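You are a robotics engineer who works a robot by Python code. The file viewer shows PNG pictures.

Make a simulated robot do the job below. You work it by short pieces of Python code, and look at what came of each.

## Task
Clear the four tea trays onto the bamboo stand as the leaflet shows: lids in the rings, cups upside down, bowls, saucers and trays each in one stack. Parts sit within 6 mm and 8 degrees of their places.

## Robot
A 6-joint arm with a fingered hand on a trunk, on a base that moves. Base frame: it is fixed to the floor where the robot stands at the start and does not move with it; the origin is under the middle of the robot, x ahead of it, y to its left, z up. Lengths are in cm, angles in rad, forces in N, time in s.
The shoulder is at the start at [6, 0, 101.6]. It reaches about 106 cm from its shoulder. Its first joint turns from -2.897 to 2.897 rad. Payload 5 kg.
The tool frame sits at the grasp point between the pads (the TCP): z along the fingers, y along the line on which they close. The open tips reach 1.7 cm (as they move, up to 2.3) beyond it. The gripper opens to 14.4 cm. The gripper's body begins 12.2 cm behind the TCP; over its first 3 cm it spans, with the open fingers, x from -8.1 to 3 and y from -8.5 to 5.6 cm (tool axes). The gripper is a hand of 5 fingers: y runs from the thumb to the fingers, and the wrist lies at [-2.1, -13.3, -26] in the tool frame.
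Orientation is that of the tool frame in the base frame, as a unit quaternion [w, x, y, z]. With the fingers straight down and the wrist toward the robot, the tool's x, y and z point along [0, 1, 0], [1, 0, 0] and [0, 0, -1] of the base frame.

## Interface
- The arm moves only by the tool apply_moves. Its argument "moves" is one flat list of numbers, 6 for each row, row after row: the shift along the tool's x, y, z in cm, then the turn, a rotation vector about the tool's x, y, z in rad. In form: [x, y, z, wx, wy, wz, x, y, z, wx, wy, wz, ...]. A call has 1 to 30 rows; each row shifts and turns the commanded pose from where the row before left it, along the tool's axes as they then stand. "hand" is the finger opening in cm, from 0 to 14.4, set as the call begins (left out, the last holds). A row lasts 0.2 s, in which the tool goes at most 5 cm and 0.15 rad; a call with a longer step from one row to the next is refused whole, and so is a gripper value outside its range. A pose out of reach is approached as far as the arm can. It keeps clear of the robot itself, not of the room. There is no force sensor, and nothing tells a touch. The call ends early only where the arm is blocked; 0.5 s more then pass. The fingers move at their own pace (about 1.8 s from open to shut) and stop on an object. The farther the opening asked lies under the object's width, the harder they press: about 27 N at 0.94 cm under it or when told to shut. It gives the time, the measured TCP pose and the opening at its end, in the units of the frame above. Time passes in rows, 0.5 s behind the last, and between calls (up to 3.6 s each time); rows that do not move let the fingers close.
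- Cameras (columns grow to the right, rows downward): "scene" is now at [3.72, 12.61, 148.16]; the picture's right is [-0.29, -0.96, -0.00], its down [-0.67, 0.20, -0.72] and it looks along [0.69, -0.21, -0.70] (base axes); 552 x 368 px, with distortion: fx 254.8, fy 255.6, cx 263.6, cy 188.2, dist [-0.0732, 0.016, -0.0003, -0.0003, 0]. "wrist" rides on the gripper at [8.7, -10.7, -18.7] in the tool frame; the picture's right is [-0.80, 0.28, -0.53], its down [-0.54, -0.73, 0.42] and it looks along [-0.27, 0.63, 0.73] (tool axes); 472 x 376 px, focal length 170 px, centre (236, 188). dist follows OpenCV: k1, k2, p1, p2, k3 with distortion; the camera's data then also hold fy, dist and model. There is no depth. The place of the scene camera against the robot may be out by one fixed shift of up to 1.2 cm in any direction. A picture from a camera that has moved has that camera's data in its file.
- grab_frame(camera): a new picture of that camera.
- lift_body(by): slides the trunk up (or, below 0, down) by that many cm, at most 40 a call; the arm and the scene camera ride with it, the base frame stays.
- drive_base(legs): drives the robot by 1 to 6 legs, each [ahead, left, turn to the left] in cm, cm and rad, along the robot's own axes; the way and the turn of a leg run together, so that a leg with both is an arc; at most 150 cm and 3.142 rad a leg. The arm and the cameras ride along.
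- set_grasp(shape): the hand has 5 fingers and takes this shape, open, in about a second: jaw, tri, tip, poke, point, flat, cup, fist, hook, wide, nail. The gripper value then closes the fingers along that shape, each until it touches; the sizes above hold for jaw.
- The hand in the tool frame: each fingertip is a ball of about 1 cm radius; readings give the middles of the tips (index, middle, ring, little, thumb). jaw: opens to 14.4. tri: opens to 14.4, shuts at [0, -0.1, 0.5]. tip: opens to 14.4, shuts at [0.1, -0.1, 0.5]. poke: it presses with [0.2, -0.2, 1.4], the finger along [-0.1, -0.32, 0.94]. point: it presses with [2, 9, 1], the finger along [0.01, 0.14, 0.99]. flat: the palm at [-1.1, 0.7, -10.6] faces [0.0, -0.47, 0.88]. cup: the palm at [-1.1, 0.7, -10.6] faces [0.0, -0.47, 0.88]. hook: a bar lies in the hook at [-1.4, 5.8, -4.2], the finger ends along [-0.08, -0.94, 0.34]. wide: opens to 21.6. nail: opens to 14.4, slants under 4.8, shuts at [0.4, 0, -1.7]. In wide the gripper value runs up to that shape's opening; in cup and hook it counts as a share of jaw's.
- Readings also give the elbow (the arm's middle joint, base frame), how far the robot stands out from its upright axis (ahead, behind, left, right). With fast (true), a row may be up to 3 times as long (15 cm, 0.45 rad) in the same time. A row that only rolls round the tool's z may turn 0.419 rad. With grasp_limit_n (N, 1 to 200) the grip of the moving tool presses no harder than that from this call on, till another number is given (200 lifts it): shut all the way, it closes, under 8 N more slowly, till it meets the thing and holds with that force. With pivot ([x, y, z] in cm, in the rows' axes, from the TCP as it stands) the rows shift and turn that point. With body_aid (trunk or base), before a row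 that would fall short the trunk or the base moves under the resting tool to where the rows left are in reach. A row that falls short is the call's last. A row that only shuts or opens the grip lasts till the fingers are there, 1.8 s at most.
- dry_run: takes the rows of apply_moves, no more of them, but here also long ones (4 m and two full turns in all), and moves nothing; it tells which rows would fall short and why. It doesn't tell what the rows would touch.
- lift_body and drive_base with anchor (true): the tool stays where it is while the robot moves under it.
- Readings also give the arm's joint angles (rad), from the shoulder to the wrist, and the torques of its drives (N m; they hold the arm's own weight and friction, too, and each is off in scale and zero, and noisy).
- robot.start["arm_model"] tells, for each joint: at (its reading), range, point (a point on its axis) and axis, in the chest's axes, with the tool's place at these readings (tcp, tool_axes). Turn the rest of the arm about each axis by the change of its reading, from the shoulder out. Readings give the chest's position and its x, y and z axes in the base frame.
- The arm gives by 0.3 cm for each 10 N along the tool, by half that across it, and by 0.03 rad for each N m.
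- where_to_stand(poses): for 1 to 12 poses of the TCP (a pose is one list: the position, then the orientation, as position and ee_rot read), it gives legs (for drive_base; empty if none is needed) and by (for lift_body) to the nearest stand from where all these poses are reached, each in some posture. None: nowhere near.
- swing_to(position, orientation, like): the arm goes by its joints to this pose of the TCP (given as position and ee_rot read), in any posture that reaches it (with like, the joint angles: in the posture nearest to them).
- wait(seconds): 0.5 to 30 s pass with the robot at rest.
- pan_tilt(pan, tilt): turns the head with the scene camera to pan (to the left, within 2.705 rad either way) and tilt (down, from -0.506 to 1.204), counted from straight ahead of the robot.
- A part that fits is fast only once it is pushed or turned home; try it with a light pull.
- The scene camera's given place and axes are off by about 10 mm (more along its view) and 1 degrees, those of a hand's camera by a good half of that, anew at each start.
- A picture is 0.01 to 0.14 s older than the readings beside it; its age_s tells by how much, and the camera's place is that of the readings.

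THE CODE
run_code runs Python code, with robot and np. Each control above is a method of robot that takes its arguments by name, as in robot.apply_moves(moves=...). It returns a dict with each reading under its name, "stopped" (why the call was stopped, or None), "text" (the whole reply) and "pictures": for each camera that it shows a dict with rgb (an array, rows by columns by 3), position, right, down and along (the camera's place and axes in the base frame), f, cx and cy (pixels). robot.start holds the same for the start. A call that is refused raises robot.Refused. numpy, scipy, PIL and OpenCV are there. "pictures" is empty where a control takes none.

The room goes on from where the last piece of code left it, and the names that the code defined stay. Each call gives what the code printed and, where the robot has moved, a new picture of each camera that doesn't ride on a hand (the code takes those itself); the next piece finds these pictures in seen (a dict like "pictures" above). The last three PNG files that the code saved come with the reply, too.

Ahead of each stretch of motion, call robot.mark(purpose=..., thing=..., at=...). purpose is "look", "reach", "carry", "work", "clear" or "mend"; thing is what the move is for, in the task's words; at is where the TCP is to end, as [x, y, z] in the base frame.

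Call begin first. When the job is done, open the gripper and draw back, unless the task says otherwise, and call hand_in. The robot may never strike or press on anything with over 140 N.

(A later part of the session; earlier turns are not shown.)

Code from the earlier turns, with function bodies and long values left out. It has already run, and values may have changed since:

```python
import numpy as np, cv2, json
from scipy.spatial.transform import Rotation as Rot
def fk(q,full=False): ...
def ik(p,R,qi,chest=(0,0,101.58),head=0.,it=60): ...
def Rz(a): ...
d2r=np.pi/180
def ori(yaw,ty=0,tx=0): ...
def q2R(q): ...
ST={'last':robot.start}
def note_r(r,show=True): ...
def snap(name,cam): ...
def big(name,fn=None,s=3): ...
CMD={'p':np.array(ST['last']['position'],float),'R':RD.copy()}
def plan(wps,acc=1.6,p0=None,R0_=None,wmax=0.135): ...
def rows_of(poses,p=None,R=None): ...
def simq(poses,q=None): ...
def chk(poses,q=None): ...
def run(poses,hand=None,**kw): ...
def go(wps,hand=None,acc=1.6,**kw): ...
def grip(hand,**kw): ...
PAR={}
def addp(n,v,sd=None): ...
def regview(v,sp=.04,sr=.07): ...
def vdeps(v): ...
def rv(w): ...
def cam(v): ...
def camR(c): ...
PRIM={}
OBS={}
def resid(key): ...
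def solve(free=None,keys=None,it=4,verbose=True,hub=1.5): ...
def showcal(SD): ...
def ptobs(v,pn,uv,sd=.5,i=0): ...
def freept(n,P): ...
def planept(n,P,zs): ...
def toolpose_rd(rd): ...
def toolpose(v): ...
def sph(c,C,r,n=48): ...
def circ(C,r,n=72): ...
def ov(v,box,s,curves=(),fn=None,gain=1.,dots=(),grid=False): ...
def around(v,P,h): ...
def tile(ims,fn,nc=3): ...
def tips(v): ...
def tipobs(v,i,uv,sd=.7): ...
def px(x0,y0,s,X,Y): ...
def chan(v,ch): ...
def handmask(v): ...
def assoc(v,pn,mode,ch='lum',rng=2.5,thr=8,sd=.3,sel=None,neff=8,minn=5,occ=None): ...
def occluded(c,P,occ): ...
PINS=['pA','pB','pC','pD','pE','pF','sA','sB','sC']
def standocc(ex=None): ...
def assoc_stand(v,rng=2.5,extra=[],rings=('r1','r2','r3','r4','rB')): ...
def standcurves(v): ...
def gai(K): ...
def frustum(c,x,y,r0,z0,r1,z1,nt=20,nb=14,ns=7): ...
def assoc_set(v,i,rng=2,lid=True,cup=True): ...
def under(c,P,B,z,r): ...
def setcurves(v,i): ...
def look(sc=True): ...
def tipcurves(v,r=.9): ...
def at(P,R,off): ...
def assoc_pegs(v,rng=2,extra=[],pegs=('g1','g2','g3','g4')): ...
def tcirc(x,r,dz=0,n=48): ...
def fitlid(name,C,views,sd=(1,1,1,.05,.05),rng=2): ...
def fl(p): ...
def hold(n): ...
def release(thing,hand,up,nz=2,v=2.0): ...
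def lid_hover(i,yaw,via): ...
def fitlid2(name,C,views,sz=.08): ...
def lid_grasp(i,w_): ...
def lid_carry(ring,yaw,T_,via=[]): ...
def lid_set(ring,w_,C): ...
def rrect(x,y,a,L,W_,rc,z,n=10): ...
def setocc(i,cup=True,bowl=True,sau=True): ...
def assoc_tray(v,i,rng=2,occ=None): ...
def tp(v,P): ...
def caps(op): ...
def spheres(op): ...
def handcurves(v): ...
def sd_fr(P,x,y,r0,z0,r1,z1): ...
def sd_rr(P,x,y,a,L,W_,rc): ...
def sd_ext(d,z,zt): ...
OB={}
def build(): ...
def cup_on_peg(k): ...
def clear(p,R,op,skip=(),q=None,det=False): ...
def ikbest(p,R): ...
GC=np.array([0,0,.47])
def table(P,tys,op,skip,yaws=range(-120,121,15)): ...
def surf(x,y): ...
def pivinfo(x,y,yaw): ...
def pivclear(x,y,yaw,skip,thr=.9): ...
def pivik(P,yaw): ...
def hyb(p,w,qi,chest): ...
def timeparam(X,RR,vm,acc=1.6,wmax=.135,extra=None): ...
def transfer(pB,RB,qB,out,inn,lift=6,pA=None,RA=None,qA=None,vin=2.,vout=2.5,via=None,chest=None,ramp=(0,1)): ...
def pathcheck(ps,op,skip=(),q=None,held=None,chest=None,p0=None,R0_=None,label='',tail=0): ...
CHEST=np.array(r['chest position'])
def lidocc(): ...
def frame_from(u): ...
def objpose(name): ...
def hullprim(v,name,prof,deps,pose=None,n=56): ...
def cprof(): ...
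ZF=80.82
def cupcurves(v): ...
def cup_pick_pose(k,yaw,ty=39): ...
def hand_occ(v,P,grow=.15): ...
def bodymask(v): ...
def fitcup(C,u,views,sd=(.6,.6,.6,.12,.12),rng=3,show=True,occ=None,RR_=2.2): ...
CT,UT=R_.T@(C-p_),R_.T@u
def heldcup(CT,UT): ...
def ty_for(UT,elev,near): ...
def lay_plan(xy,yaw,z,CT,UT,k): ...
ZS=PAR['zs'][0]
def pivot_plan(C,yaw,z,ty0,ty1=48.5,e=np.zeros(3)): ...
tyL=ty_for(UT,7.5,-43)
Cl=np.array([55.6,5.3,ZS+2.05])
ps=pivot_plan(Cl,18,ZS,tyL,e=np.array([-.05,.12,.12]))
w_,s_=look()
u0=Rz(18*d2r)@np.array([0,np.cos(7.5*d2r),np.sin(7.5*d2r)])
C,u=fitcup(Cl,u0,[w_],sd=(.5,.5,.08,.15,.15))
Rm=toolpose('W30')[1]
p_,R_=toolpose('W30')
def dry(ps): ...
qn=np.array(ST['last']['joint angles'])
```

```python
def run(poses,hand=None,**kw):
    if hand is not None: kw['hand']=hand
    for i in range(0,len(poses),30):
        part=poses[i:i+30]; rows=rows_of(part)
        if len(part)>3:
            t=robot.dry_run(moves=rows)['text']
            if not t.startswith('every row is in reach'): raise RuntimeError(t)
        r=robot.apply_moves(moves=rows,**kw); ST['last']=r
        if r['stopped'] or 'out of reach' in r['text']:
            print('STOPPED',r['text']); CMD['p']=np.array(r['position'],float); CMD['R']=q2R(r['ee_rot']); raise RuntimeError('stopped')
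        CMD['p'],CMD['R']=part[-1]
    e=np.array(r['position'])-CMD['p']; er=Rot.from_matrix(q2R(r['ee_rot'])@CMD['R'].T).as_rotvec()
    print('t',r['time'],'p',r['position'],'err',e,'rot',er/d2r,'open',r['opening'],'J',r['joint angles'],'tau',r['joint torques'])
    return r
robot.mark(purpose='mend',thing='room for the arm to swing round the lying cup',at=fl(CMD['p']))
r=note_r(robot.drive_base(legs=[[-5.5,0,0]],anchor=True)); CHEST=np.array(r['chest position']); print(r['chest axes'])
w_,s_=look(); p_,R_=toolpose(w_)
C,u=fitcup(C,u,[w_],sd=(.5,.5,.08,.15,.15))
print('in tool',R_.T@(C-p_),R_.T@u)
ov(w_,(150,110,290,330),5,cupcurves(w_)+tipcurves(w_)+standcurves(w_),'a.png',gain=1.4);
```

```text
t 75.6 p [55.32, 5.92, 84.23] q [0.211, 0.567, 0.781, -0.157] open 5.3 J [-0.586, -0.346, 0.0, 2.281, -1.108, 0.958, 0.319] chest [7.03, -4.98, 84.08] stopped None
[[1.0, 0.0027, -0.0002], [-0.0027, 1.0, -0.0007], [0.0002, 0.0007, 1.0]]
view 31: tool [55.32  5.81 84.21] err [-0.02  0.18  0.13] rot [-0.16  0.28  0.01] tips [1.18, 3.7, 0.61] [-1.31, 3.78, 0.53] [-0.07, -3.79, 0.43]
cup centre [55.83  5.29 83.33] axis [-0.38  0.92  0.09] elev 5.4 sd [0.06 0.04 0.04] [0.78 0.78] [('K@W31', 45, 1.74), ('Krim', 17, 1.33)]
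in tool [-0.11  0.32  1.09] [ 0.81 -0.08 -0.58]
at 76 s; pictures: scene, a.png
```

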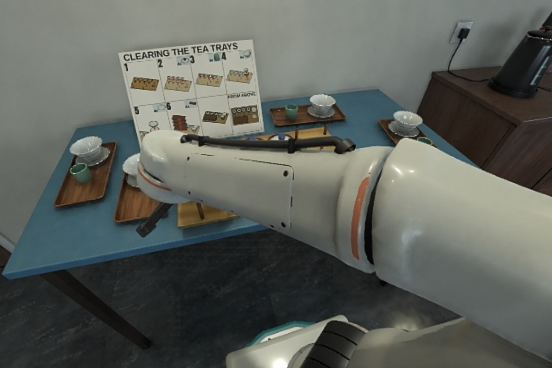

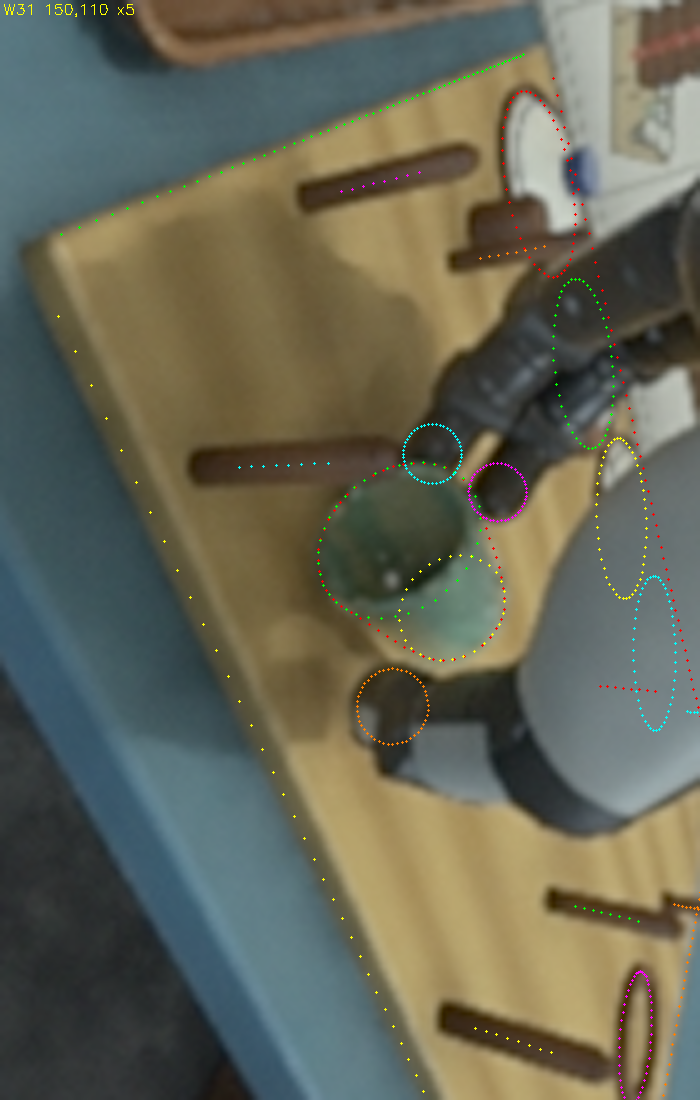

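```python
Cl=np.array([55.65,5.35,ZS+2.05])
ps=pivot_plan(Cl,18,ZS,-30.35,e=np.array([-.05,.12,.1])); pathcheck(ps,5.4)
robot.mark(purpose='reach',thing='cup lying on its side, new grip for the second half of turning it over',at=fl(ps[-1][0]))
run(ps)
w_,s_=look(); p_,R_=toolpose(w_)
C,u=fitcup(Cl,u0,[w_],sd=(.5,.5,.08,.15,.15))
print('in tool',R_.T@(C-p_),R_.T@u)
ov(w_,around(w_,C,50),9,cupcurves(w_)+tipcurves(w_),'a.png',gain=1.4,dots=ST['dots'][w_]); big(w_,'b.png',2)
```

```text
rows 13 ik 0.0 dq [0.12 0.07 0.01 0.3  0.12 0.25] J4max 2.28 J6 0.74 1.41 J7 -1.38 0.32 
    clear [(0.37, 'stand', 'middletip', 12)] held 
t 79.1 p [55.94, 4.83, 84.03] err [ 0.06  0.14 -0.05] rot [-0.49  0.36 -0.14] open 5.3 J [0.37, -0.028, 0.0, 2.189, 0.731, 1.403, -1.358] tau [-0.07, -15.95, -0.04, -14.52, 2.72, 1.77, -0.22]
view 32: tool [55.92  4.85 84.04] err [ 0.05  0.16 -0.04] rot [-0.44  0.34 -0.22] tips [1.18, 3.7, 0.61] [-1.31, 3.78, 0.53] [-0.07, -3.79, 0.43]
cup centre [55.44  5.45 83.5 ] axis [-0.29  0.95  0.08] elev 4.7 sd [0.03 0.08 0.07] [1.38 2.37] [('K@W32', 32, 1.58)]
in tool [ 0.08 -0.27  0.9 ] [0.73 0.02 0.69]
at 79 s; pictures: scene, a.png, b.png
```

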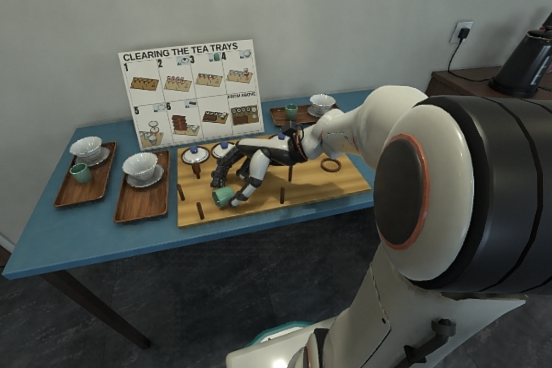

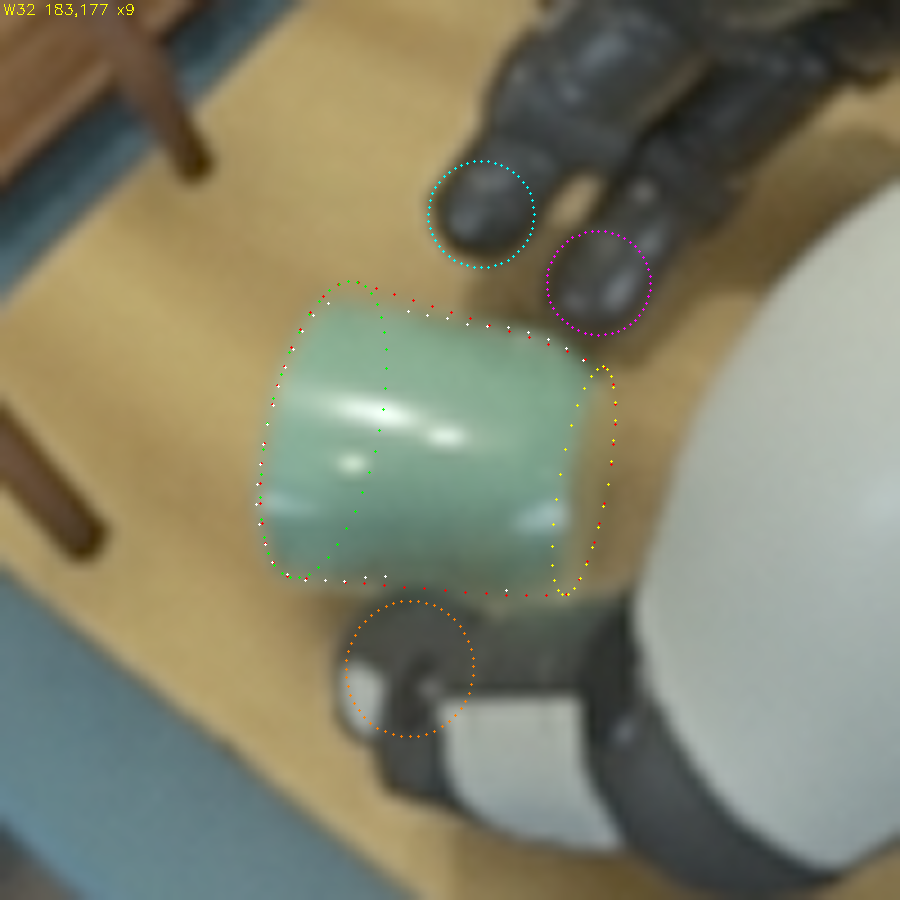

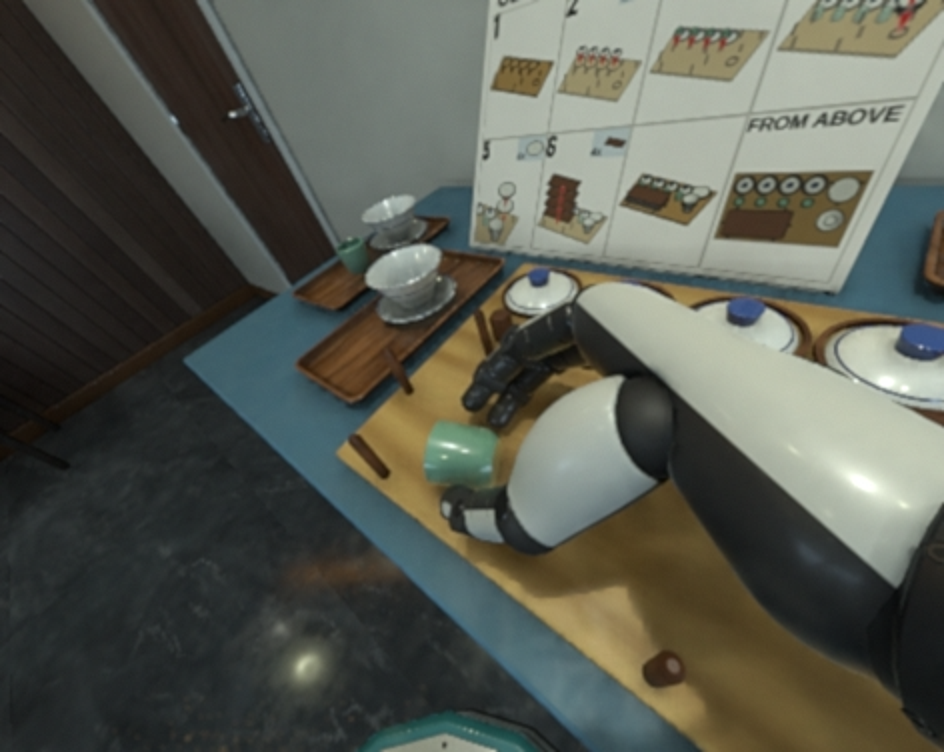

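```python
for it in range(2):
    assoc_stand('W32',2,lidocc()+[(55.5,5.4,3,ZS,ZS+4.6)],rings=()); assoc_set('W32',2,2,lid=False,cup=False); assoc_set('W32',1,2,lid=False)
    for n in('eBR','eFR'): OBS.pop(('W32',n),None)
    SD=solve(it=2)
showcal(SD); ZS=PAR['zs'][0]; print(ZS,PAR['vW32'][:3])
r=grip(2.0,grasp_limit_n=8)
w_,s_=look(); p_,R_=toolpose(w_)
C,u=fitcup(np.array([55.55,5.45,ZS+2.05]),u0,[w_,s_],sd=(.4,.4,.06,.05,.05))
CT,UT=R_.T@(C-p_),R_.T@u; print('in tool',CT,UT)
tile([ov(w_,around(w_,C,40),9,cupcurves(w_)+tipcurves(w_),gain=1.2,dots=ST['dots'][w_]),ov(s_,around(s_,C,24),15,cupcurves(s_)+tipcurves(s_),gain=1.2,dots=ST['dots'][s_])],'a.png')
```

```text
rms/sd 0.8 n 10146
rms/sd 0.8 n 10145
cS [-0.25  1.17  0.42] [-0.84 -0.3   0.71] sd [0.09 0.11 0.19] [0.07 0.06 0.05]
cW [-0.34 -0.29 -0.83] [-0.69  0.24  0.06] sd [0.05 0.06 0.09] [0.04 0.04 0.04]
f [0.11] [0.07]
81.42218822819152 [-0.04 -0.03  0.05]
t 80.4 p [56.0, 4.89, 83.96] err [ 0.12  0.2  -0.12] rot [-0.11  0.27 -0.2 ] open 3.71 J [0.372, -0.024, 0.0, 2.192, 0.738, 1.407, -1.367] tau [0.16, -15.83, -0.15, -14.83, 2.83, 1.96, -0.25]
view 33: tool [55.83  4.96 84.03] err [-0.05  0.27 -0.05] rot [-0.05  0.28 -0.12] tips [1.31, 2.79, 0.61] [-1.26, 2.85, 0.46] [0.06, -2.82, 0.35]
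cup centre [55.87  5.7  83.45] axis [-0.32  0.95  0.06] elev 3.6 sd [0.03 0.03 0.05] [0.98 1.1 ] [('K@W33', 29, 1.95), ('K@S33', 8, 0.99)]
in tool [0.03 0.27 0.9 ] [ 0.71 -0.01  0.71]
at 80 s; pictures: scene, a.png
```

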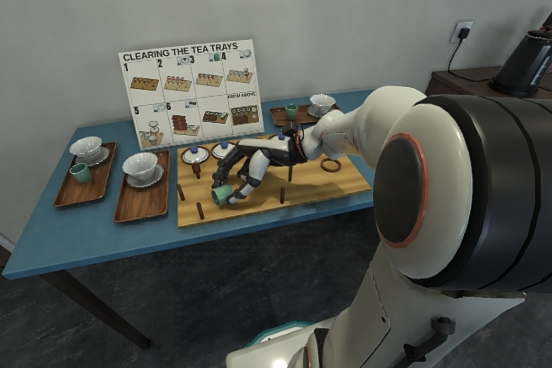

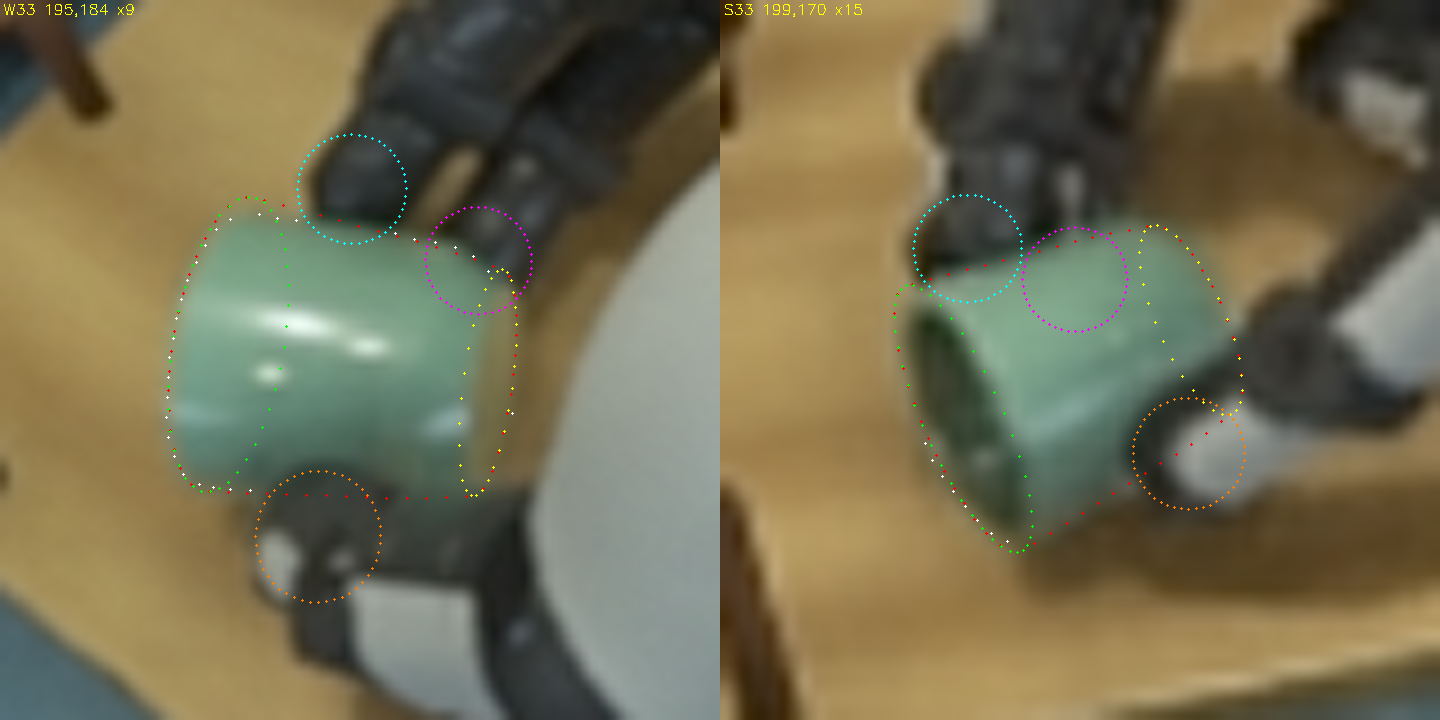

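```python
def upright(R,UT):
    u=R@UT; ax=np.cross(u,[0,0,-1.]); return rv(ax/np.linalg.norm(ax)*np.arctan2(np.linalg.norm(ax),-u[2]))@R
EB=np.array([-.03,.15,.08])
def peg_plan(k,yaw,CT,UT,bias=(0,0)):
    RG=upright(ori(yaw,-47),UT); pG=at([*(PAR[f'g{k}']+bias),ZS+2.2],RG,CT); hov=pG+[0,0,3.3]-EB
    qG=ikbest(hov,RG)
    ps=transfer(hov,RG,qG,[0,0,2.5],[0,0,1.0],lift=(8,6),vin=1.5)
    pathcheck(ps,3.8,held=heldcup(CT,UT)); return ps,pG,RG
UT=np.array([np.cos(43*d2r),-.01,np.sin(43*d2r)]); CT=np.array([.03,.2,.88])
ps,pG,RG=peg_plan(2,28,CT,UT)
robot.mark(purpose='carry',thing='cup upside down onto its peg',at=fl(pG))
run(ps)
def peg_look(k,CT,UT,sd=(.15,.15,.1,.1,.1)):
    w_,s_=look(); p_,R_=toolpose(w_); Cp=p_+R_@CT
    ex=[(*Cp[:2],2.8,Cp[2]-2.3,Cp[2]+2.3)]+[(*PAR[f'g{j}'],2.8,ZS,ZS+4.4) for j in ONPEG]
    for it in range(2):
        assoc_stand(w_,2,lidocc()+ex,rings=()); assoc_pegs(w_,2,ex,pegs=[f'g{j}' for j in(1,2,3,4) if j not in ONPEG])
        for n in('eBR','eFR'): OBS.pop((w_,n),None)
        solve(free=['v'+w_],it=2,verbose=False)
    p_,R_=toolpose(w_); print('tool',p_,'err',p_-CMD['p'],'pred',p_+R_@CT,R_@UT,[k_[1] for k_ in OBS if k_[0]==w_])
    C,u=fitcup(p_+R_@CT,R_@UT,[w_],sd=sd,occ=[(*PAR[n],.7,ZS,ZS+5.2) for n in('pB','pC','pD')])
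    print('in tool',R_.T@(C-p_),R_.T@u,'mouth - peg',(C+u*2.2)-[*PAR[f'g{k}'],ZS])
    tile([ov(w_,around(w_,C-[0,0,1.5],50),7,cupcurves(w_)+[PRIM[f'g{k}'][1](cam(w_))],gain=1.5,dots=ST['dots'][w_]),ov(s_,around(s_,C,35),10,cupcurves(s_),gain=1.2)],'a.png')
    return w_,C,u
ONPEG=[]
w_,C,u=peg_look(2,CT,UT)
```

```text
rows 17 ik 0.0 dq [0.08 0.04 0.07 0.19 0.07 0.15] J4max 2.19 J6 0.75 1.44 J7 -1.37 0.28 
    clear [(0.95, 'stand', 'middletip', 0), (2.0, 'g2', 'indextip', 16), (2.43, 'pD', 'palm', 1), (6.63, 'pC', 'indextip', 10)] held (2.4, 'g2', 14)
t 84.8 p [68.53, 2.43, 87.62] err [0.15 0.17 0.16] rot [-0.08  0.36  0.12] open 3.66 J [-0.435, -0.119, 0.0, 2.1, -1.347, 0.75, 0.253] tau [0.49, -17.01, -0.01, -17.92, -1.72, -0.76, 0.03]
view 34: tool [68.42  2.28 87.4 ] err [ 0.03  0.02 -0.06] rot [-0.1   0.44  0.16] tips [1.2, 2.7, 0.54] [-1.26, 2.85, 0.46] [0.06, -2.82, 0.35]
tool [68.48  2.34 87.45] err [ 0.09  0.08 -0.01] pred [68.95  1.89 86.83] [-0.01 -0.   -1.  ] ['pD', 'eBL', 'g1', 'g2', 'g3', 'g4']
cup centre [68.98  1.92 86.86] axis [ 0.02 -0.09 -1.  ] elev -84.9 sd [0.1  0.09 0.04] [1.71 1.38] [('K@W34', 21, 1.21)]
in tool [0.02 0.24 0.85] [ 0.67 -0.03  0.74] mouth - peg [ 0.2  -0.23  3.24]
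at 85 s; pictures: scene, a.png
```

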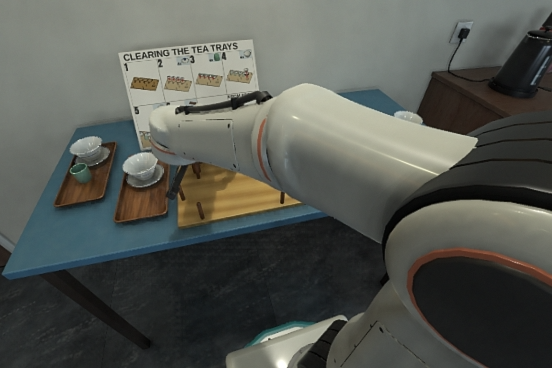

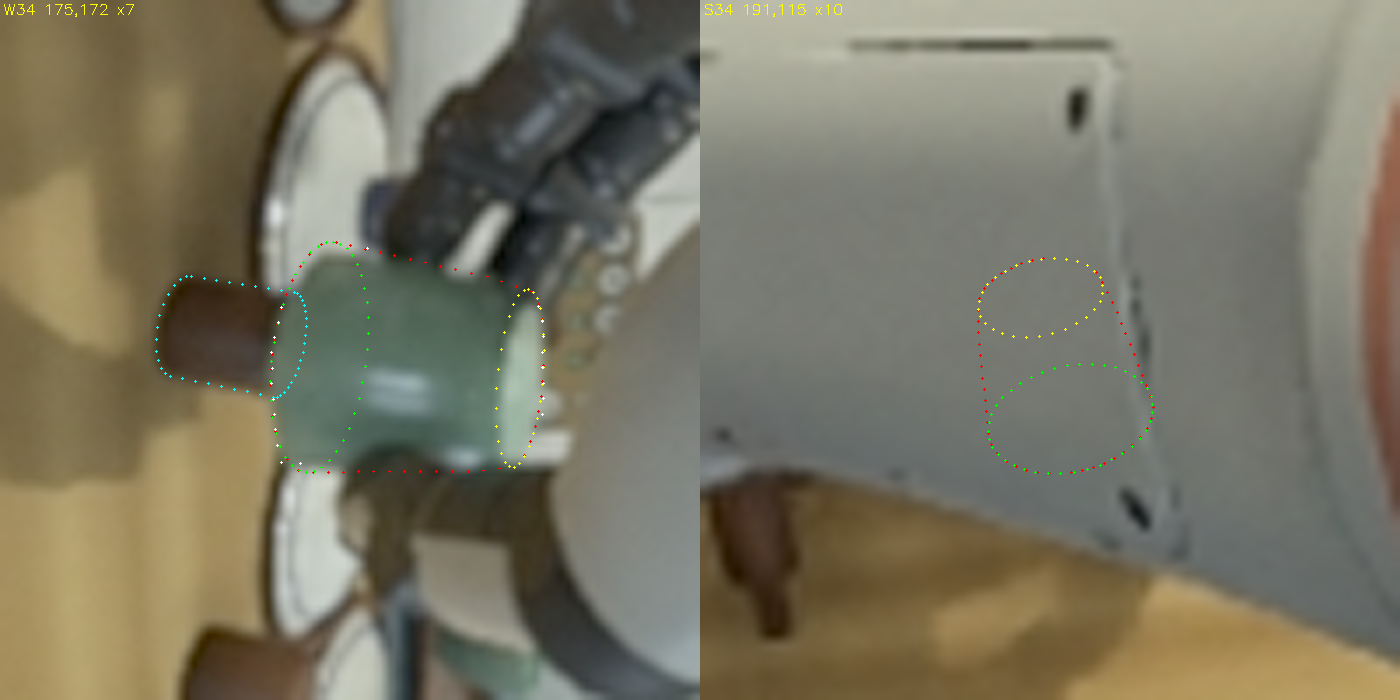

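```python
def peg_down(k,w_,C,u,bias=(0,0),gain=.5):
    p_,R_=toolpose(w_); ax=np.cross(u,[0,0,-1.]); dR=rv(ax*gain)
    Cn=np.array([*(PAR[f'g{k}']+bias),ZS+2.17]); pn=Cn-dR@(C-p_); d=pn-p_; Rn=dR@CMD['R']
    ps=plan([(CMD['p']+d*[1,1,.25],Rn,.5,.9),(CMD['p']+d,Rn,0,.7)]); pathcheck(ps,3.8,skip=[f'g{k}'])
    run(ps)
    w2,_=look(False); p2,R2=toolpose(w2)
    C2,u2=fitcup(p2+R2@(R_.T@(C-p_)),R2@R_.T@u,[w2],sd=(.12,.12,.12,.08,.08),occ=[(*PAR[n],.7,ZS,ZS+5.2) for n in('pB','pC','pD')])
    print('mouth - peg',(C2+u2*2.2)-[*PAR[f'g{k}'],ZS])
    return w2,C2,u2
w_,C,u=peg_down(2,w_,C,u)
ov(w_,around(w_,C,45),9,cupcurves(w_)+[circ([*PAR['g2'],ZS],2.3)],'a.png',gain=1.6);
```

```text
rows 6 ik 0.0 dq [0.01 0.01 0.01 0.02 0.03 0.03] J4max 2.16 J6 0.67 0.75 J7 0.25 0.4 
    clear [(0.73, 'stand', 'indextip', 5), (3.55, 'lid2', 'indextip', 0)] held 
t 86.3 p [68.34, 2.54, 84.33] err [0.11 0.27 0.11] rot [-0.29  0.06  0.07] open 3.66 J [-0.419, -0.101, 0.0, 2.157, -1.4, 0.679, 0.398] tau [0.51, -14.08, 0.02, -14.7, -0.9, -0.35, 0.16]
view 35: tool [68.17  2.41 84.37] err [-0.07  0.14  0.15] rot [-0.13 -0.06  0.11] tips [1.2, 2.7, 0.54] [-1.26, 2.85, 0.46] [-0.13, -2.83, 0.39]
cup centre [68.62  1.9  83.83] axis [ 0.03  0.06 -1.  ] elev -86.1 sd [0.09 0.07 0.04] [1.2  1.05] [('K@W35', 22, 0.51)]
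mouth - peg [-0.14  0.08  0.21]
at 86 s; pictures: scene, a.png
```

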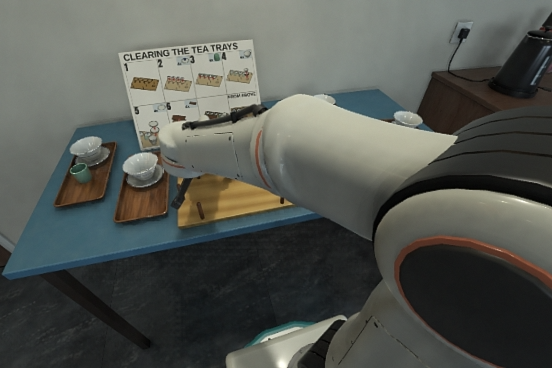

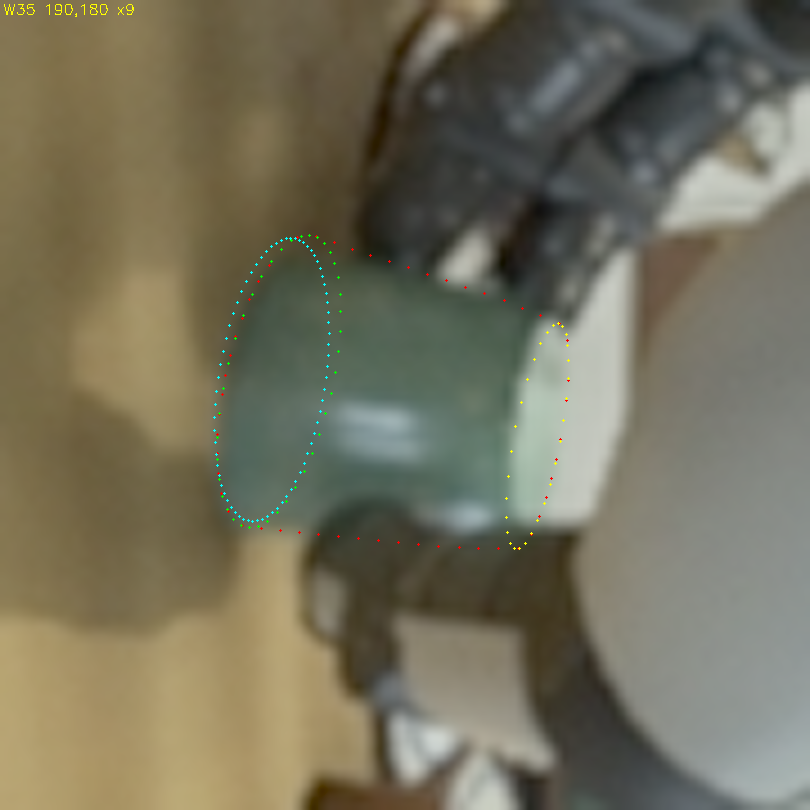

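```python
def peg_release(k,op=5.2):
    cup_on_peg(k); ONPEG.append(k)
    up=-CMD['R'][:,2]*1.5+[0,0,3.2]
    ps=hold(1)+plan([(CMD['p']+up,None,0,2.)]); pathcheck(ps,op,skip=['stand'])
    robot.mark(purpose='clear',thing='cup on its peg',at=fl(CMD['p']+up))
    run(ps,hand=op)
    w_,s_=look(False)
    ex=[(*PAR[f'g{j}'],2.8,ZS,ZS+4.4) for j in ONPEG]
    for it in range(2):
        assoc_stand(w_,2,lidocc()+ex,rings=()); assoc_pegs(w_,2,ex,pegs=[f'g{j}' for j in(1,2,3,4) if j not in ONPEG])
        for n in('eBR','eFR'): OBS.pop((w_,n),None)
        solve(free=['v'+w_],it=2,verbose=False)
    C,u=fitcup([*PAR[f'g{k}'],ZS+2.2],[0,0,-1],[w_],sd=(.5,.5,.02,.005,.005)); print('off peg centre',C[:2]-PAR[f'g{k}'])
    return ov(w_,around(w_,C,45),7,cupcurves(w_),gain=1.5,dots=ST['dots'][w_])
def cup_reach(k,yaw,lift=(7,8),via=None,ramp=(0,1)):
    pP,RP=cup_pick_pose(k,yaw); inn=-RP[:,2]*3.5+[0,0,1.5]; hov=pP+inn-EB; qh=ikbest(hov,RP)
    ps=transfer(hov,RP,qh,[0,0,.5],inn*.15,lift=lift,via=via,ramp=ramp); pathcheck(ps,6.3)
    return ps,pP
def cup_measure(k):
    w_,s_=look()
    for it in range(2):
        assoc_set(w_,k,2,lid=False); assoc_tray(w_,k,2); solve(free=['v'+w_,f'C{k}'],it=2,verbose=False)
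    print('C',PAR[f'C{k}'],'tool err',toolpose(w_)[0]-CMD['p'])
    return w_,ov(w_,around(w_,[*PAR[f'C{k}'],83],63),5,setcurves(w_,k)[2:]+tipcurves(w_),gain=1.3)
im1=peg_release(2)
ps,pP=cup_reach(1,-58)
tile([im1],'a.png')
```

```text
rows 5 ik 0.0 dq [0.01 0.02 0.02 0.04 0.03 0.06] J4max 2.16 J6 0.67 0.75 J7 0.22 0.4 
    clear [(0.19, 'pcup2', 'indextip', 0)] held 
t 88.5 p [67.65, 3.41, 88.55] err [-0.07  0.22  0.06] rot [-0.13  0.14  0.14] open 5.38 J [-0.445, -0.148, 0.0, 2.094, -1.278, 0.756, 0.216] tau [0.06, -15.39, 0.07, -18.31, -1.65, -0.82, 0.05]
view 36: tool [67.67  3.25 88.35] err [-0.05  0.05 -0.13] rot [-0.07  0.11  0.2 ] tips [1.2, 3.59, 0.59] [-1.29, 3.55, 0.47] [-0.04, -3.7, 0.39]
cup centre [68.72  1.73 83.61] axis [-0.  0. -1.] elev -90.0 sd [0.04 0.03 0.02] [0.28 0.28] [('K@W36', 45, 1.6)]
off peg centre [-0.1  -0.23]
 rows 18 ik 0.0 dq [0.04 0.07 0.08 0.01 0.04 0.13] J4max 2.09 J6 0.76 1.35 J7 0.21 2.09 
    clear [(2.29, 'pcup2', 'indextip', 0), (2.44, 'cup1', 'thumbtip', 17), (4.41, 'pC', 'thumbtip', 5), (4.52, 'bowl2', 'thumbtip', 10)] held
at 89 s; pictures: scene, a.png
```

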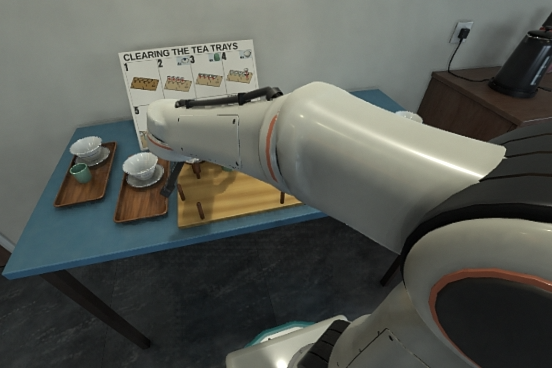

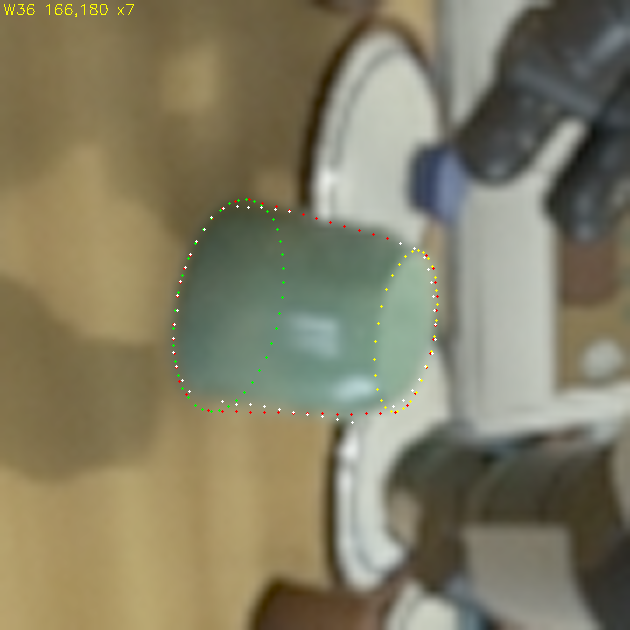

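```python
PAR['CP'][:]=[1.70,0,2.0,1.1,2.32,4.3]
robot.mark(purpose='reach',thing='cup of the far left tray',at=fl(pP))
run(ps,hand=6.4)
w_,im=cup_measure(1)
tile([im],'a.png'); big(w_,'b.png',2)
```

```text
t 92.7 p [74.78, 42.1, 87.29] err [ 0.24  0.19 -0.34] rot [-0.14  0.05 -0.01] open 6.35 J [-0.892, 0.543, 0.0, 1.267, -1.319, 1.347, 2.094] tau [0.42, -30.72, 0.02, -16.65, -2.75, -1.1, -0.26]
view 37: tool [74.66 42.21 87.31] err [ 0.12  0.3  -0.31] rot [-0.11 -0.05  0.08] tips [1.16, 4.19, 0.62] [-1.24, 4.28, 0.52] [-0.02, -4.3, 0.46]
C [76.89 43.54] tool err [ 0.13  0.23 -0.32]
at 93 s; pictures: scene, a.png, b.png
```

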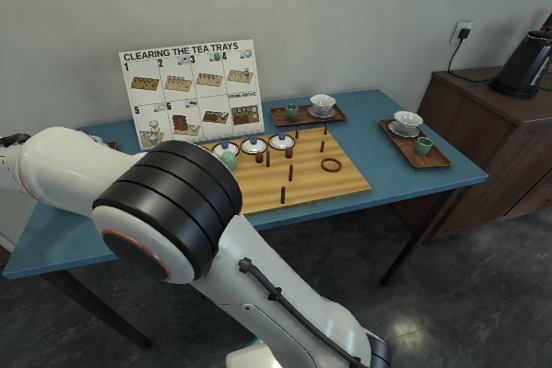

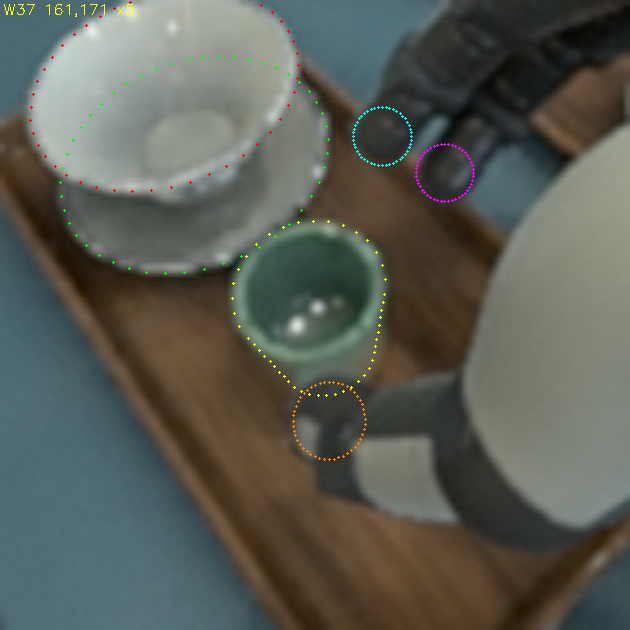

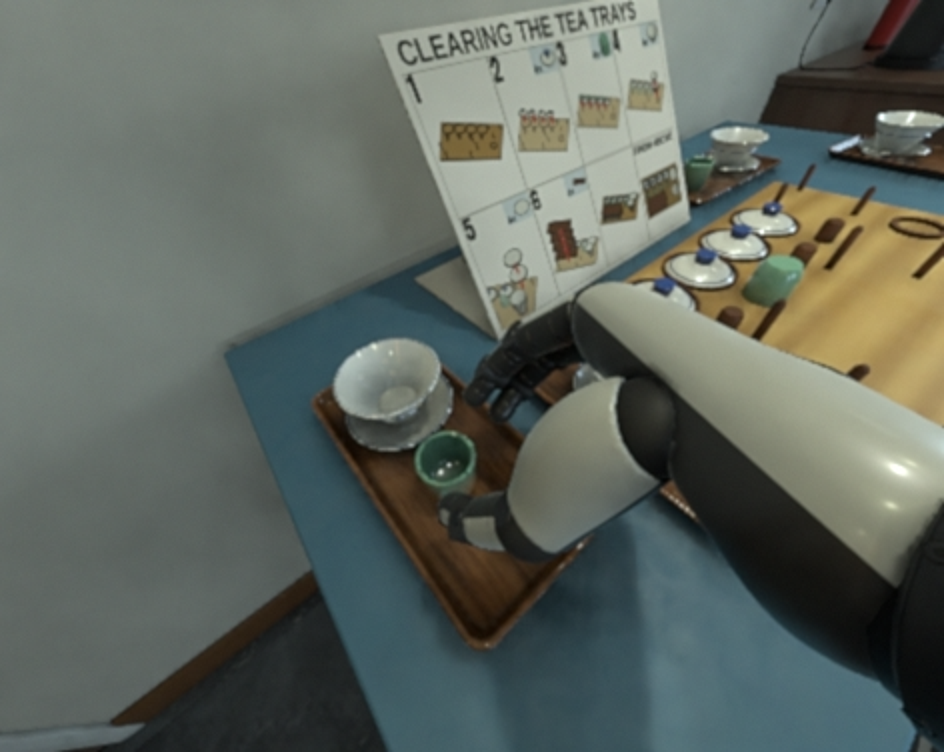

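```python
def cup_grasp(k,w_):
    p_,R_=toolpose(w_); e=p_-CMD['p']; h=-R_[:,2].copy(); h[2]=0; h/=np.linalg.norm(h)
    pP=at(np.array([*PAR[f'C{k}'],ZF+2.3])+h*.3,R_,GC+[0,.1,0])
    ps=plan([(pP-e+(-R_[:,2]*1.0+[0,0,.3]),None,1,1.6),(pP-e,None,0,1.)]); pathcheck([(p+e,R) for p,R in ps],6.3,p0=p_,R0_=R_)
    run(ps); r=grip(2.0,grasp_limit_n=8); assert 3.3<r['opening']<4.4
    w2,_=look(False); assoc_set(w2,k,2,lid=False,cup=False); assoc_tray(w2,k,2); solve(free=['v'+w2],it=2,verbose=False)
    C,u=fitcup([*PAR[f'C{k}'],ZF+2.1],[0,0,1],[w2],sd=(.4,.4,.02,.02,.02))
    p_,R_=toolpose(w2); CT,UT=R_.T@(C-p_),R_.T@u; print('in tool',CT,UT); return CT,UT
def lay_plan(xy,yaw,z,CT,UT,k,lift=(9,11),via=None):
    RL=ori(yaw,ty_for(UT,6,-43)); pL=at([*xy,z+2.07],RL,CT); hov=pL+[0,0,1.0]-EB
    OB.pop(f'cup{k}',None); qL=ikbest(hov,RL)
    ps=transfer(hov,RL,qL,[0,0,2.5],[0,0,2],lift=lift,vin=1.5,via=via)
    pathcheck(ps,4.0,held=heldcup(CT,UT)); return ps,pL,RL
def reg_view(w_,ex=[],sets=()):
    ex=ex+[(*PAR[f'g{j}'],2.8,ZS,ZS+4.4) for j in ONPEG]
    for it in range(2):
        assoc_stand(w_,2,lidocc()+ex,rings=('rB',) if cam(w_)['position'][2]>96 else ()); assoc_pegs(w_,2,ex,pegs=[f'g{j}' for j in(1,2,3,4) if j not in ONPEG])
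        for i in sets: assoc_set(w_,i,2,lid=False,cup=False)
        c=cam(w_)
        for n in('eBR','eFR','eBL','eFL'):
            if (w_,n) in OBS and np.linalg.norm(PRIM[n][1](c)-c['position'],axis=1).min()>30: OBS.pop((w_,n))
        solve(free=['v'+w_],it=2,verbose=False)
    p_,R_=toolpose(w_); print('registered',p_,'err',p_-CMD['p'],[k_[1] for k_ in OBS if k_[0]==w_]); return p_,R_
def lay_look(CT,UT,sets=()):
    w_,s_=look(False); p_,R_=toolpose(w_); Cp=p_+R_@CT
    p_,R_=reg_view(w_,[(*Cp[:2],3.,Cp[2]-2.4,Cp[2]+2.4)],sets); print('pred',p_+R_@CT,R_@UT)
    C,u=fitcup(p_+R_@CT,R_@UT,[w_],sd=(.12,.12,.12,.1,.1),occ=[(*PAR[n],.7,ZS,ZS+5.2) for n in PINS])
    ov(w_,around(w_,C,50),7,cupcurves(w_)+tipcurves(w_),'a.png',gain=1.6,dots=ST['dots'][w_])
    return w_,(C+p_+R_@CT)/2,u
CT,UT=cup_grasp(1,w_)
ps,pL,RL=lay_plan((56,5.3),18,ZS,CT,UT,1)
robot.mark(purpose='carry',thing='cup onto its side on the stand, first half of turning it over',at=fl(pL))
run(ps)
w_,C,u=lay_look(CT,UT,[2])
```

```text
rows 4 ik 0.0 dq [0.   0.03 0.02 0.   0.02 0.02] J4max 1.27 J6 1.3 1.35 J7 2.09 2.14 
    clear [(0.53, 'tray1', 'middletip', 3), (0.77, 'cup1', 'indextip', 2)] held 
t 94.6 p [76.35, 43.2, 83.79] err [ 0.15  0.12 -0.02] rot [-0.14  0.21 -0.13] open 6.35 J [-0.883, 0.627, 0.0, 1.225, -1.321, 1.312, 2.135] tau [0.22, -31.49, -0.09, -17.1, -2.78, -0.87, -0.3]
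t 96.1 p [76.4, 43.28, 83.71] err [ 0.2  0.2 -0.1] rot [-0.14  0.21 -0.13] open 3.69 J [-0.881, 0.628, 0.0, 1.223, -1.321, 1.312, 2.135] tau [0.2, -32.48, -0.03, -16.87, -2.77, -0.93, -0.26]
view 38: tool [76.3  43.26 83.72] err [ 0.1   0.18 -0.09] rot [-0.22  0.21 -0.04] tips [1.17, 2.91, 0.56] [-1.31, 2.57, 0.46] [-0.03, -3.02, 0.46]
cup centre [76.85 43.6  82.92] axis [0. 0. 1.] elev 89.8 sd [0.03 0.03 0.02] [0.64 0.61] [('K@W38', 28, 1.5), ('Krim', 45, 0.7)]
in tool [0.   0.01 0.97] [ 0.63 -0.   -0.78]
 rows 19 ik 0.0 dq [0.01 0.09 0.09 0.01 0.02 0.13] J4max 2.27 J6 1.19 1.34 J7 0.35 2.13 
    clear [(1.38, 'tray1', 'middletip', 0), (1.54, 'stand', 'indextip', 18), (1.66, 'bowl1', 'indextip', 1), (3.74, 'pB', 'index', 16)] held (2.79, 'stand', 16)
t 101.0 p [56.05, 6.04, 85.21] err [0.24 0.24 0.12] rot [-0.22  0.26 -0.33] open 3.76 J [-0.738, -0.239, 0.0, 2.258, -1.442, 1.199, 0.405] tau [0.45, -11.93, 0.0, -16.92, -2.6, -0.31, 0.03]
view 39: tool [56.03  6.09 85.17] err [0.22 0.29 0.07] rot [-0.12  0.29 -0.24] tips [1.29, 2.89, 0.57] [-1.22, 2.57, 0.35] [-0.03, -3.02, 0.46]
registered [56.08  5.99 85.18] err [0.26 0.19 0.09] ['pB', 'pE', 'pF', 'eBL', 'eFL', 'bw2', 'sa2']
pred [56.29  5.34 84.5 ] [-0.31  0.95  0.1 ]
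cup centre [56.14  5.26 84.53] axis [-0.27  0.95  0.17] elev 9.6 sd [0.08 0.07 0.04] [1.32 0.84] [('K@W39', 13, 0.76), ('Krim', 19, 1.89)]
at 101 s; pictures: scene, a.png
```

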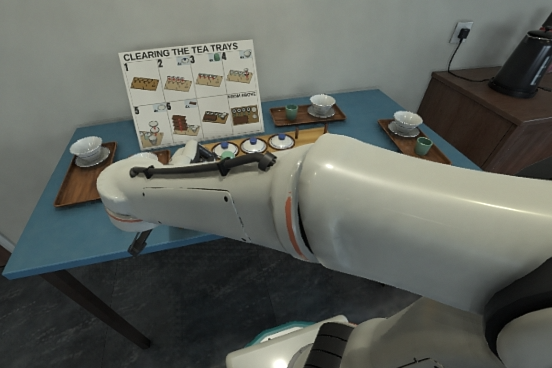

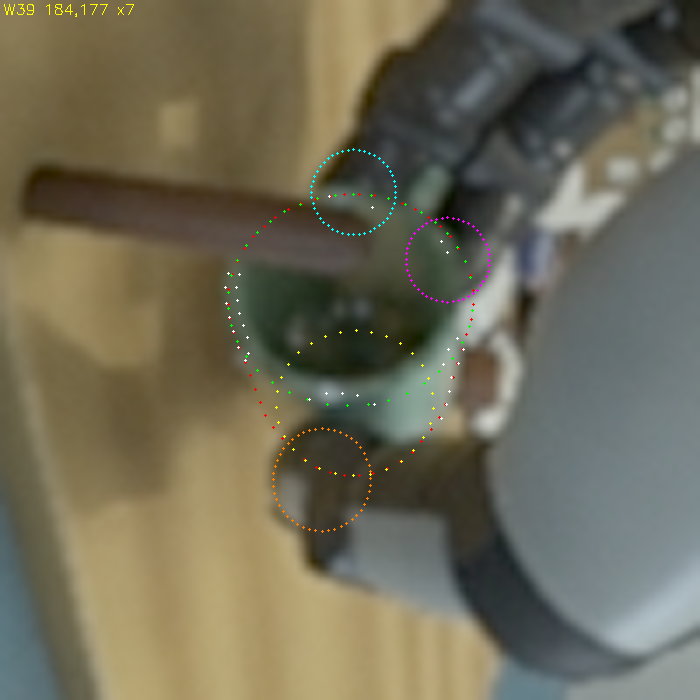

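```python
def lay_down_pivot(C,yaw,z,w_,sets=()):
    e=toolpose(w_)[0]-CMD['p']; dz=z+2.04-C[2]
    go([(CMD['p']+[0,0,dz],None,0,.5)])
    Cl=np.array([C[0],C[1],z+2.05]); ty0=np.degrees(np.arcsin(CMD['R'][2,0]))
    ps=pivot_plan(Cl,yaw,z,ty0,e=np.array([e[0]*.7,e[1]*.7,.02])); pathcheck(ps,5.4)
    robot.mark(purpose='reach',thing='cup lying on its side, new grip for the second half of turning it over',at=fl(ps[-1][0]))
    run(hold(1)+ps,hand=5.4)
    w_,s_=look(); p_,R_=reg_view(w_,[(*Cl[:2],3.,z,z+4.6)],sets)
    u0=Rz(yaw*d2r)@np.array([0,np.cos(5.5*d2r),np.sin(5.5*d2r)])
    C,u=fitcup(Cl,u0,[w_],sd=(.5,.5,.04,.1,.1)); print('in tool',R_.T@(C-p_),R_.T@u)
    tile([ov(w_,around(w_,C,40),9,cupcurves(w_)+tipcurves(w_),gain=1.2,dots=ST['dots'][w_]),ov(s_,around(s_,C,24),15,cupcurves(s_)+tipcurves(s_),gain=1.2)],'a.png')
    return w_,C,u
w_,C,u=lay_down_pivot(C,18,ZS,w_,[2])
```

```text
t 101.9 p [55.95, 6.05, 84.25] err [0.14 0.25 0.21] rot [-0.22  0.26 -0.33] open 3.78 J [-0.74, -0.229, 0.0, 2.276, -1.454, 1.187, 0.438] tau [-0.03, -10.49, -0.01, -15.14, -1.92, -0.08, 0.15]
 rows 15 ik 0.0 dq [0.11 0.07 0.01 0.29 0.12 0.25] J4max 2.29 J6 0.73 1.41 J7 -1.38 0.44 
    clear [(0.45, 'stand', 'middletip', 14)] held 
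t 106.7 p [56.17, 4.93, 84.04] err [-0.04  0.31 -0.05] rot [-0.26  0.06 -0.2 ] open 5.39 J [0.368, -0.019, 0.0, 2.182, 0.737, 1.403, -1.363] tau [-0.06, -16.23, -0.07, -14.72, 2.65, 1.82, -0.21]
view 40: tool [56.21  4.89 84.17] err [0.01 0.27 0.07] rot [-0.26  0.17 -0.17] tips [1.31, 3.73, 0.63] [-1.2, 3.71, 0.48] [-0.07, -3.8, 0.4]
registered [56.26  4.88 84.08] err [ 0.05  0.26 -0.01] ['pA', 'eFL', 'g1', 'bw2', 'sa2']
cup centre [56.07  5.45 83.45] axis [-0.38  0.9   0.19] elev 10.9 sd [0.02 0.03 0.04] [0.71 0.7 ] [('K@W40', 44, 1.68)]
in tool [-0.07  0.    0.87] [ 0.79 -0.09  0.6 ]
at 107 s; pictures: scene, a.png
```

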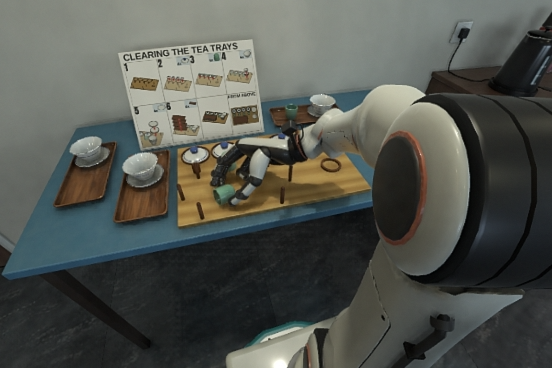

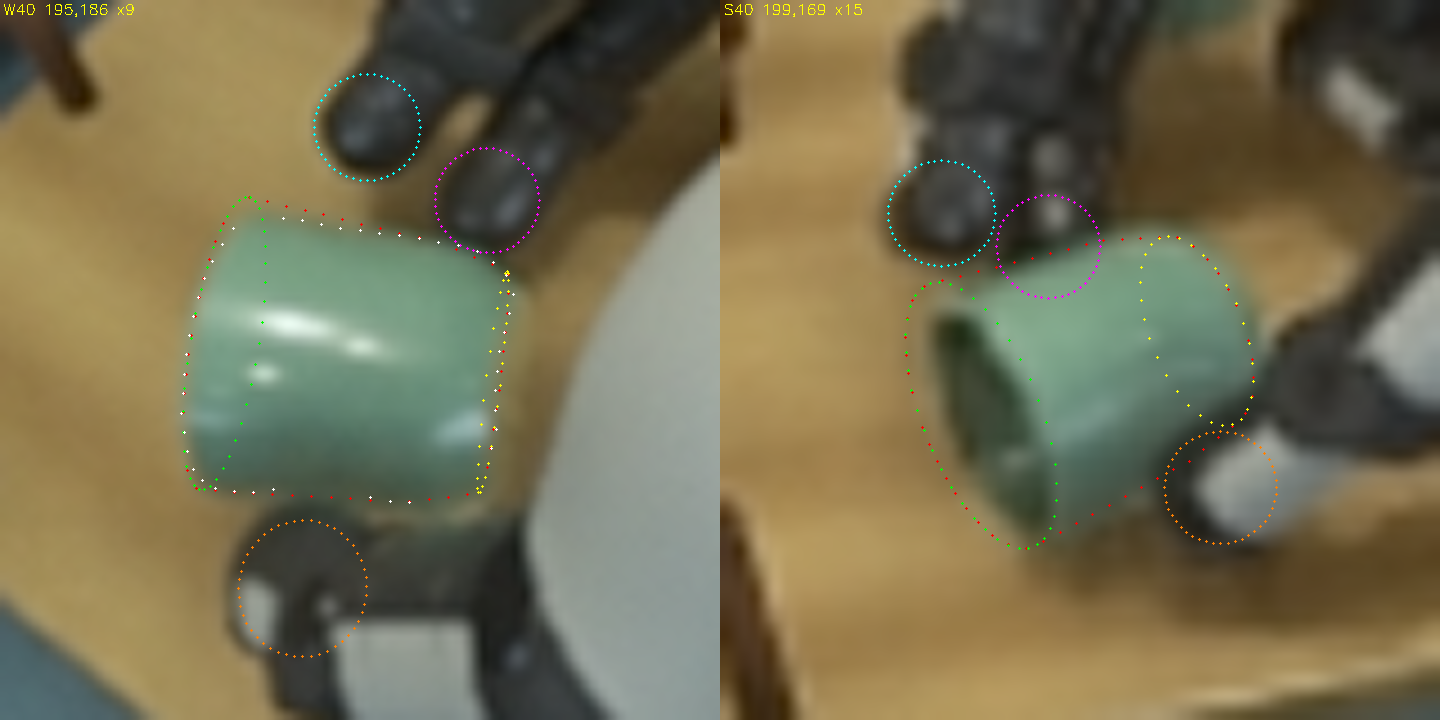

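```python
def regrip(C,yaw,z,sets=()):
    r=grip(2.0,grasp_limit_n=8); assert 3.2<r['opening']<4.4
    w_,s_=look(); p_,R_=reg_view(w_,[(*C[:2],3.,z,z+4.6)],sets)
    u0=Rz(yaw*d2r)@np.array([0,np.cos(5*d2r),np.sin(5*d2r)])
    C,u=fitcup([C[0],C[1],z+2.07],u0,[w_],sd=(.3,.3,.03,.012,.012))
    CT,UT=R_.T@(C-p_),R_.T@u; print('in tool',CT,UT)
    tile([ov(w_,around(w_,C,40),9,cupcurves(w_)+tipcurves(w_),gain=1.2,dots=ST['dots'][w_]),ov(s_,around(s_,C,24),15,cupcurves(s_)+tipcurves(s_),gain=1.2)],'b.png')
    return CT,UT
def peg_plan(k,yaw,CT,UT,bias=(0,0),lift=(8,6),inn=(0,0,1.),via=None,ramp=(0,1)):
    RG=upright(ori(yaw,-47),UT); pG=at([*(PAR[f'g{k}']+bias),ZS+2.2],RG,CT); hov=pG+[0,0,3.3]-EB
    qG=ikbest(hov,RG)
    ps=transfer(hov,RG,qG,[0,0,2.5],inn,lift=lift,vin=1.5,via=via,ramp=ramp)
    pathcheck(ps,3.8,held=heldcup(CT,UT)); return ps,pG,RG
CT,UT=regrip(C,18,ZS,[2])
EB=np.array([.08,.2,.03])
ps,pG,RG=peg_plan(1,43,CT,UT,bias=(.5,0),inn=(.3,0,3.),lift=(9,5))
print(PAR['pC'],PAR['g1'])
```

```text
t 108.8 p [56.15, 4.93, 84.06] err [-0.06  0.31 -0.03] rot [-0.26  0.06 -0.2 ] open 3.46 J [0.368, -0.019, 0.0, 2.182, 0.737, 1.403, -1.361] tau [-0.42, -15.45, 0.01, -13.54, 2.29, 1.68, -0.37]
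view 41: tool [56.19  4.89 84.19] err [-0.01  0.27  0.09] rot [-0.26  0.16 -0.2 ] tips [1.21, 2.67, 0.55] [-1.21, 2.87, 0.55] [0.05, -2.88, 0.47]
registered [56.24  4.87 84.11] err [0.04 0.26 0.01] ['pA', 'eFL', 'g1', 'bw2', 'sa2']
cup centre [56.26  5.3  83.49] axis [-0.3   0.95  0.09] elev 5.0 sd [0.02 0.04 0.03] [0.58 0.64] [('K@W41', 26, 1.35)]
in tool [-0.19  0.16  0.71] [0.73 0.   0.69]
 rows 18 ik 0.0 dq [0.09 0.04 0.07 0.18 0.08 0.13] J4max 2.18 J6 0.58 1.44 J7 -1.36 0.18 
    clear [(0.81, 'pC', 'thumbtip', 17), (0.99, 'stand', 'middletip', 0), (2.29, 'pD', 'palm', 1), (6.58, 'pcup2', 'middle', 3)] held (1.41, 'pC', 15)
[66.36 11.04] [69.31 11.13]
at 109 s; pictures: scene, b.png
```

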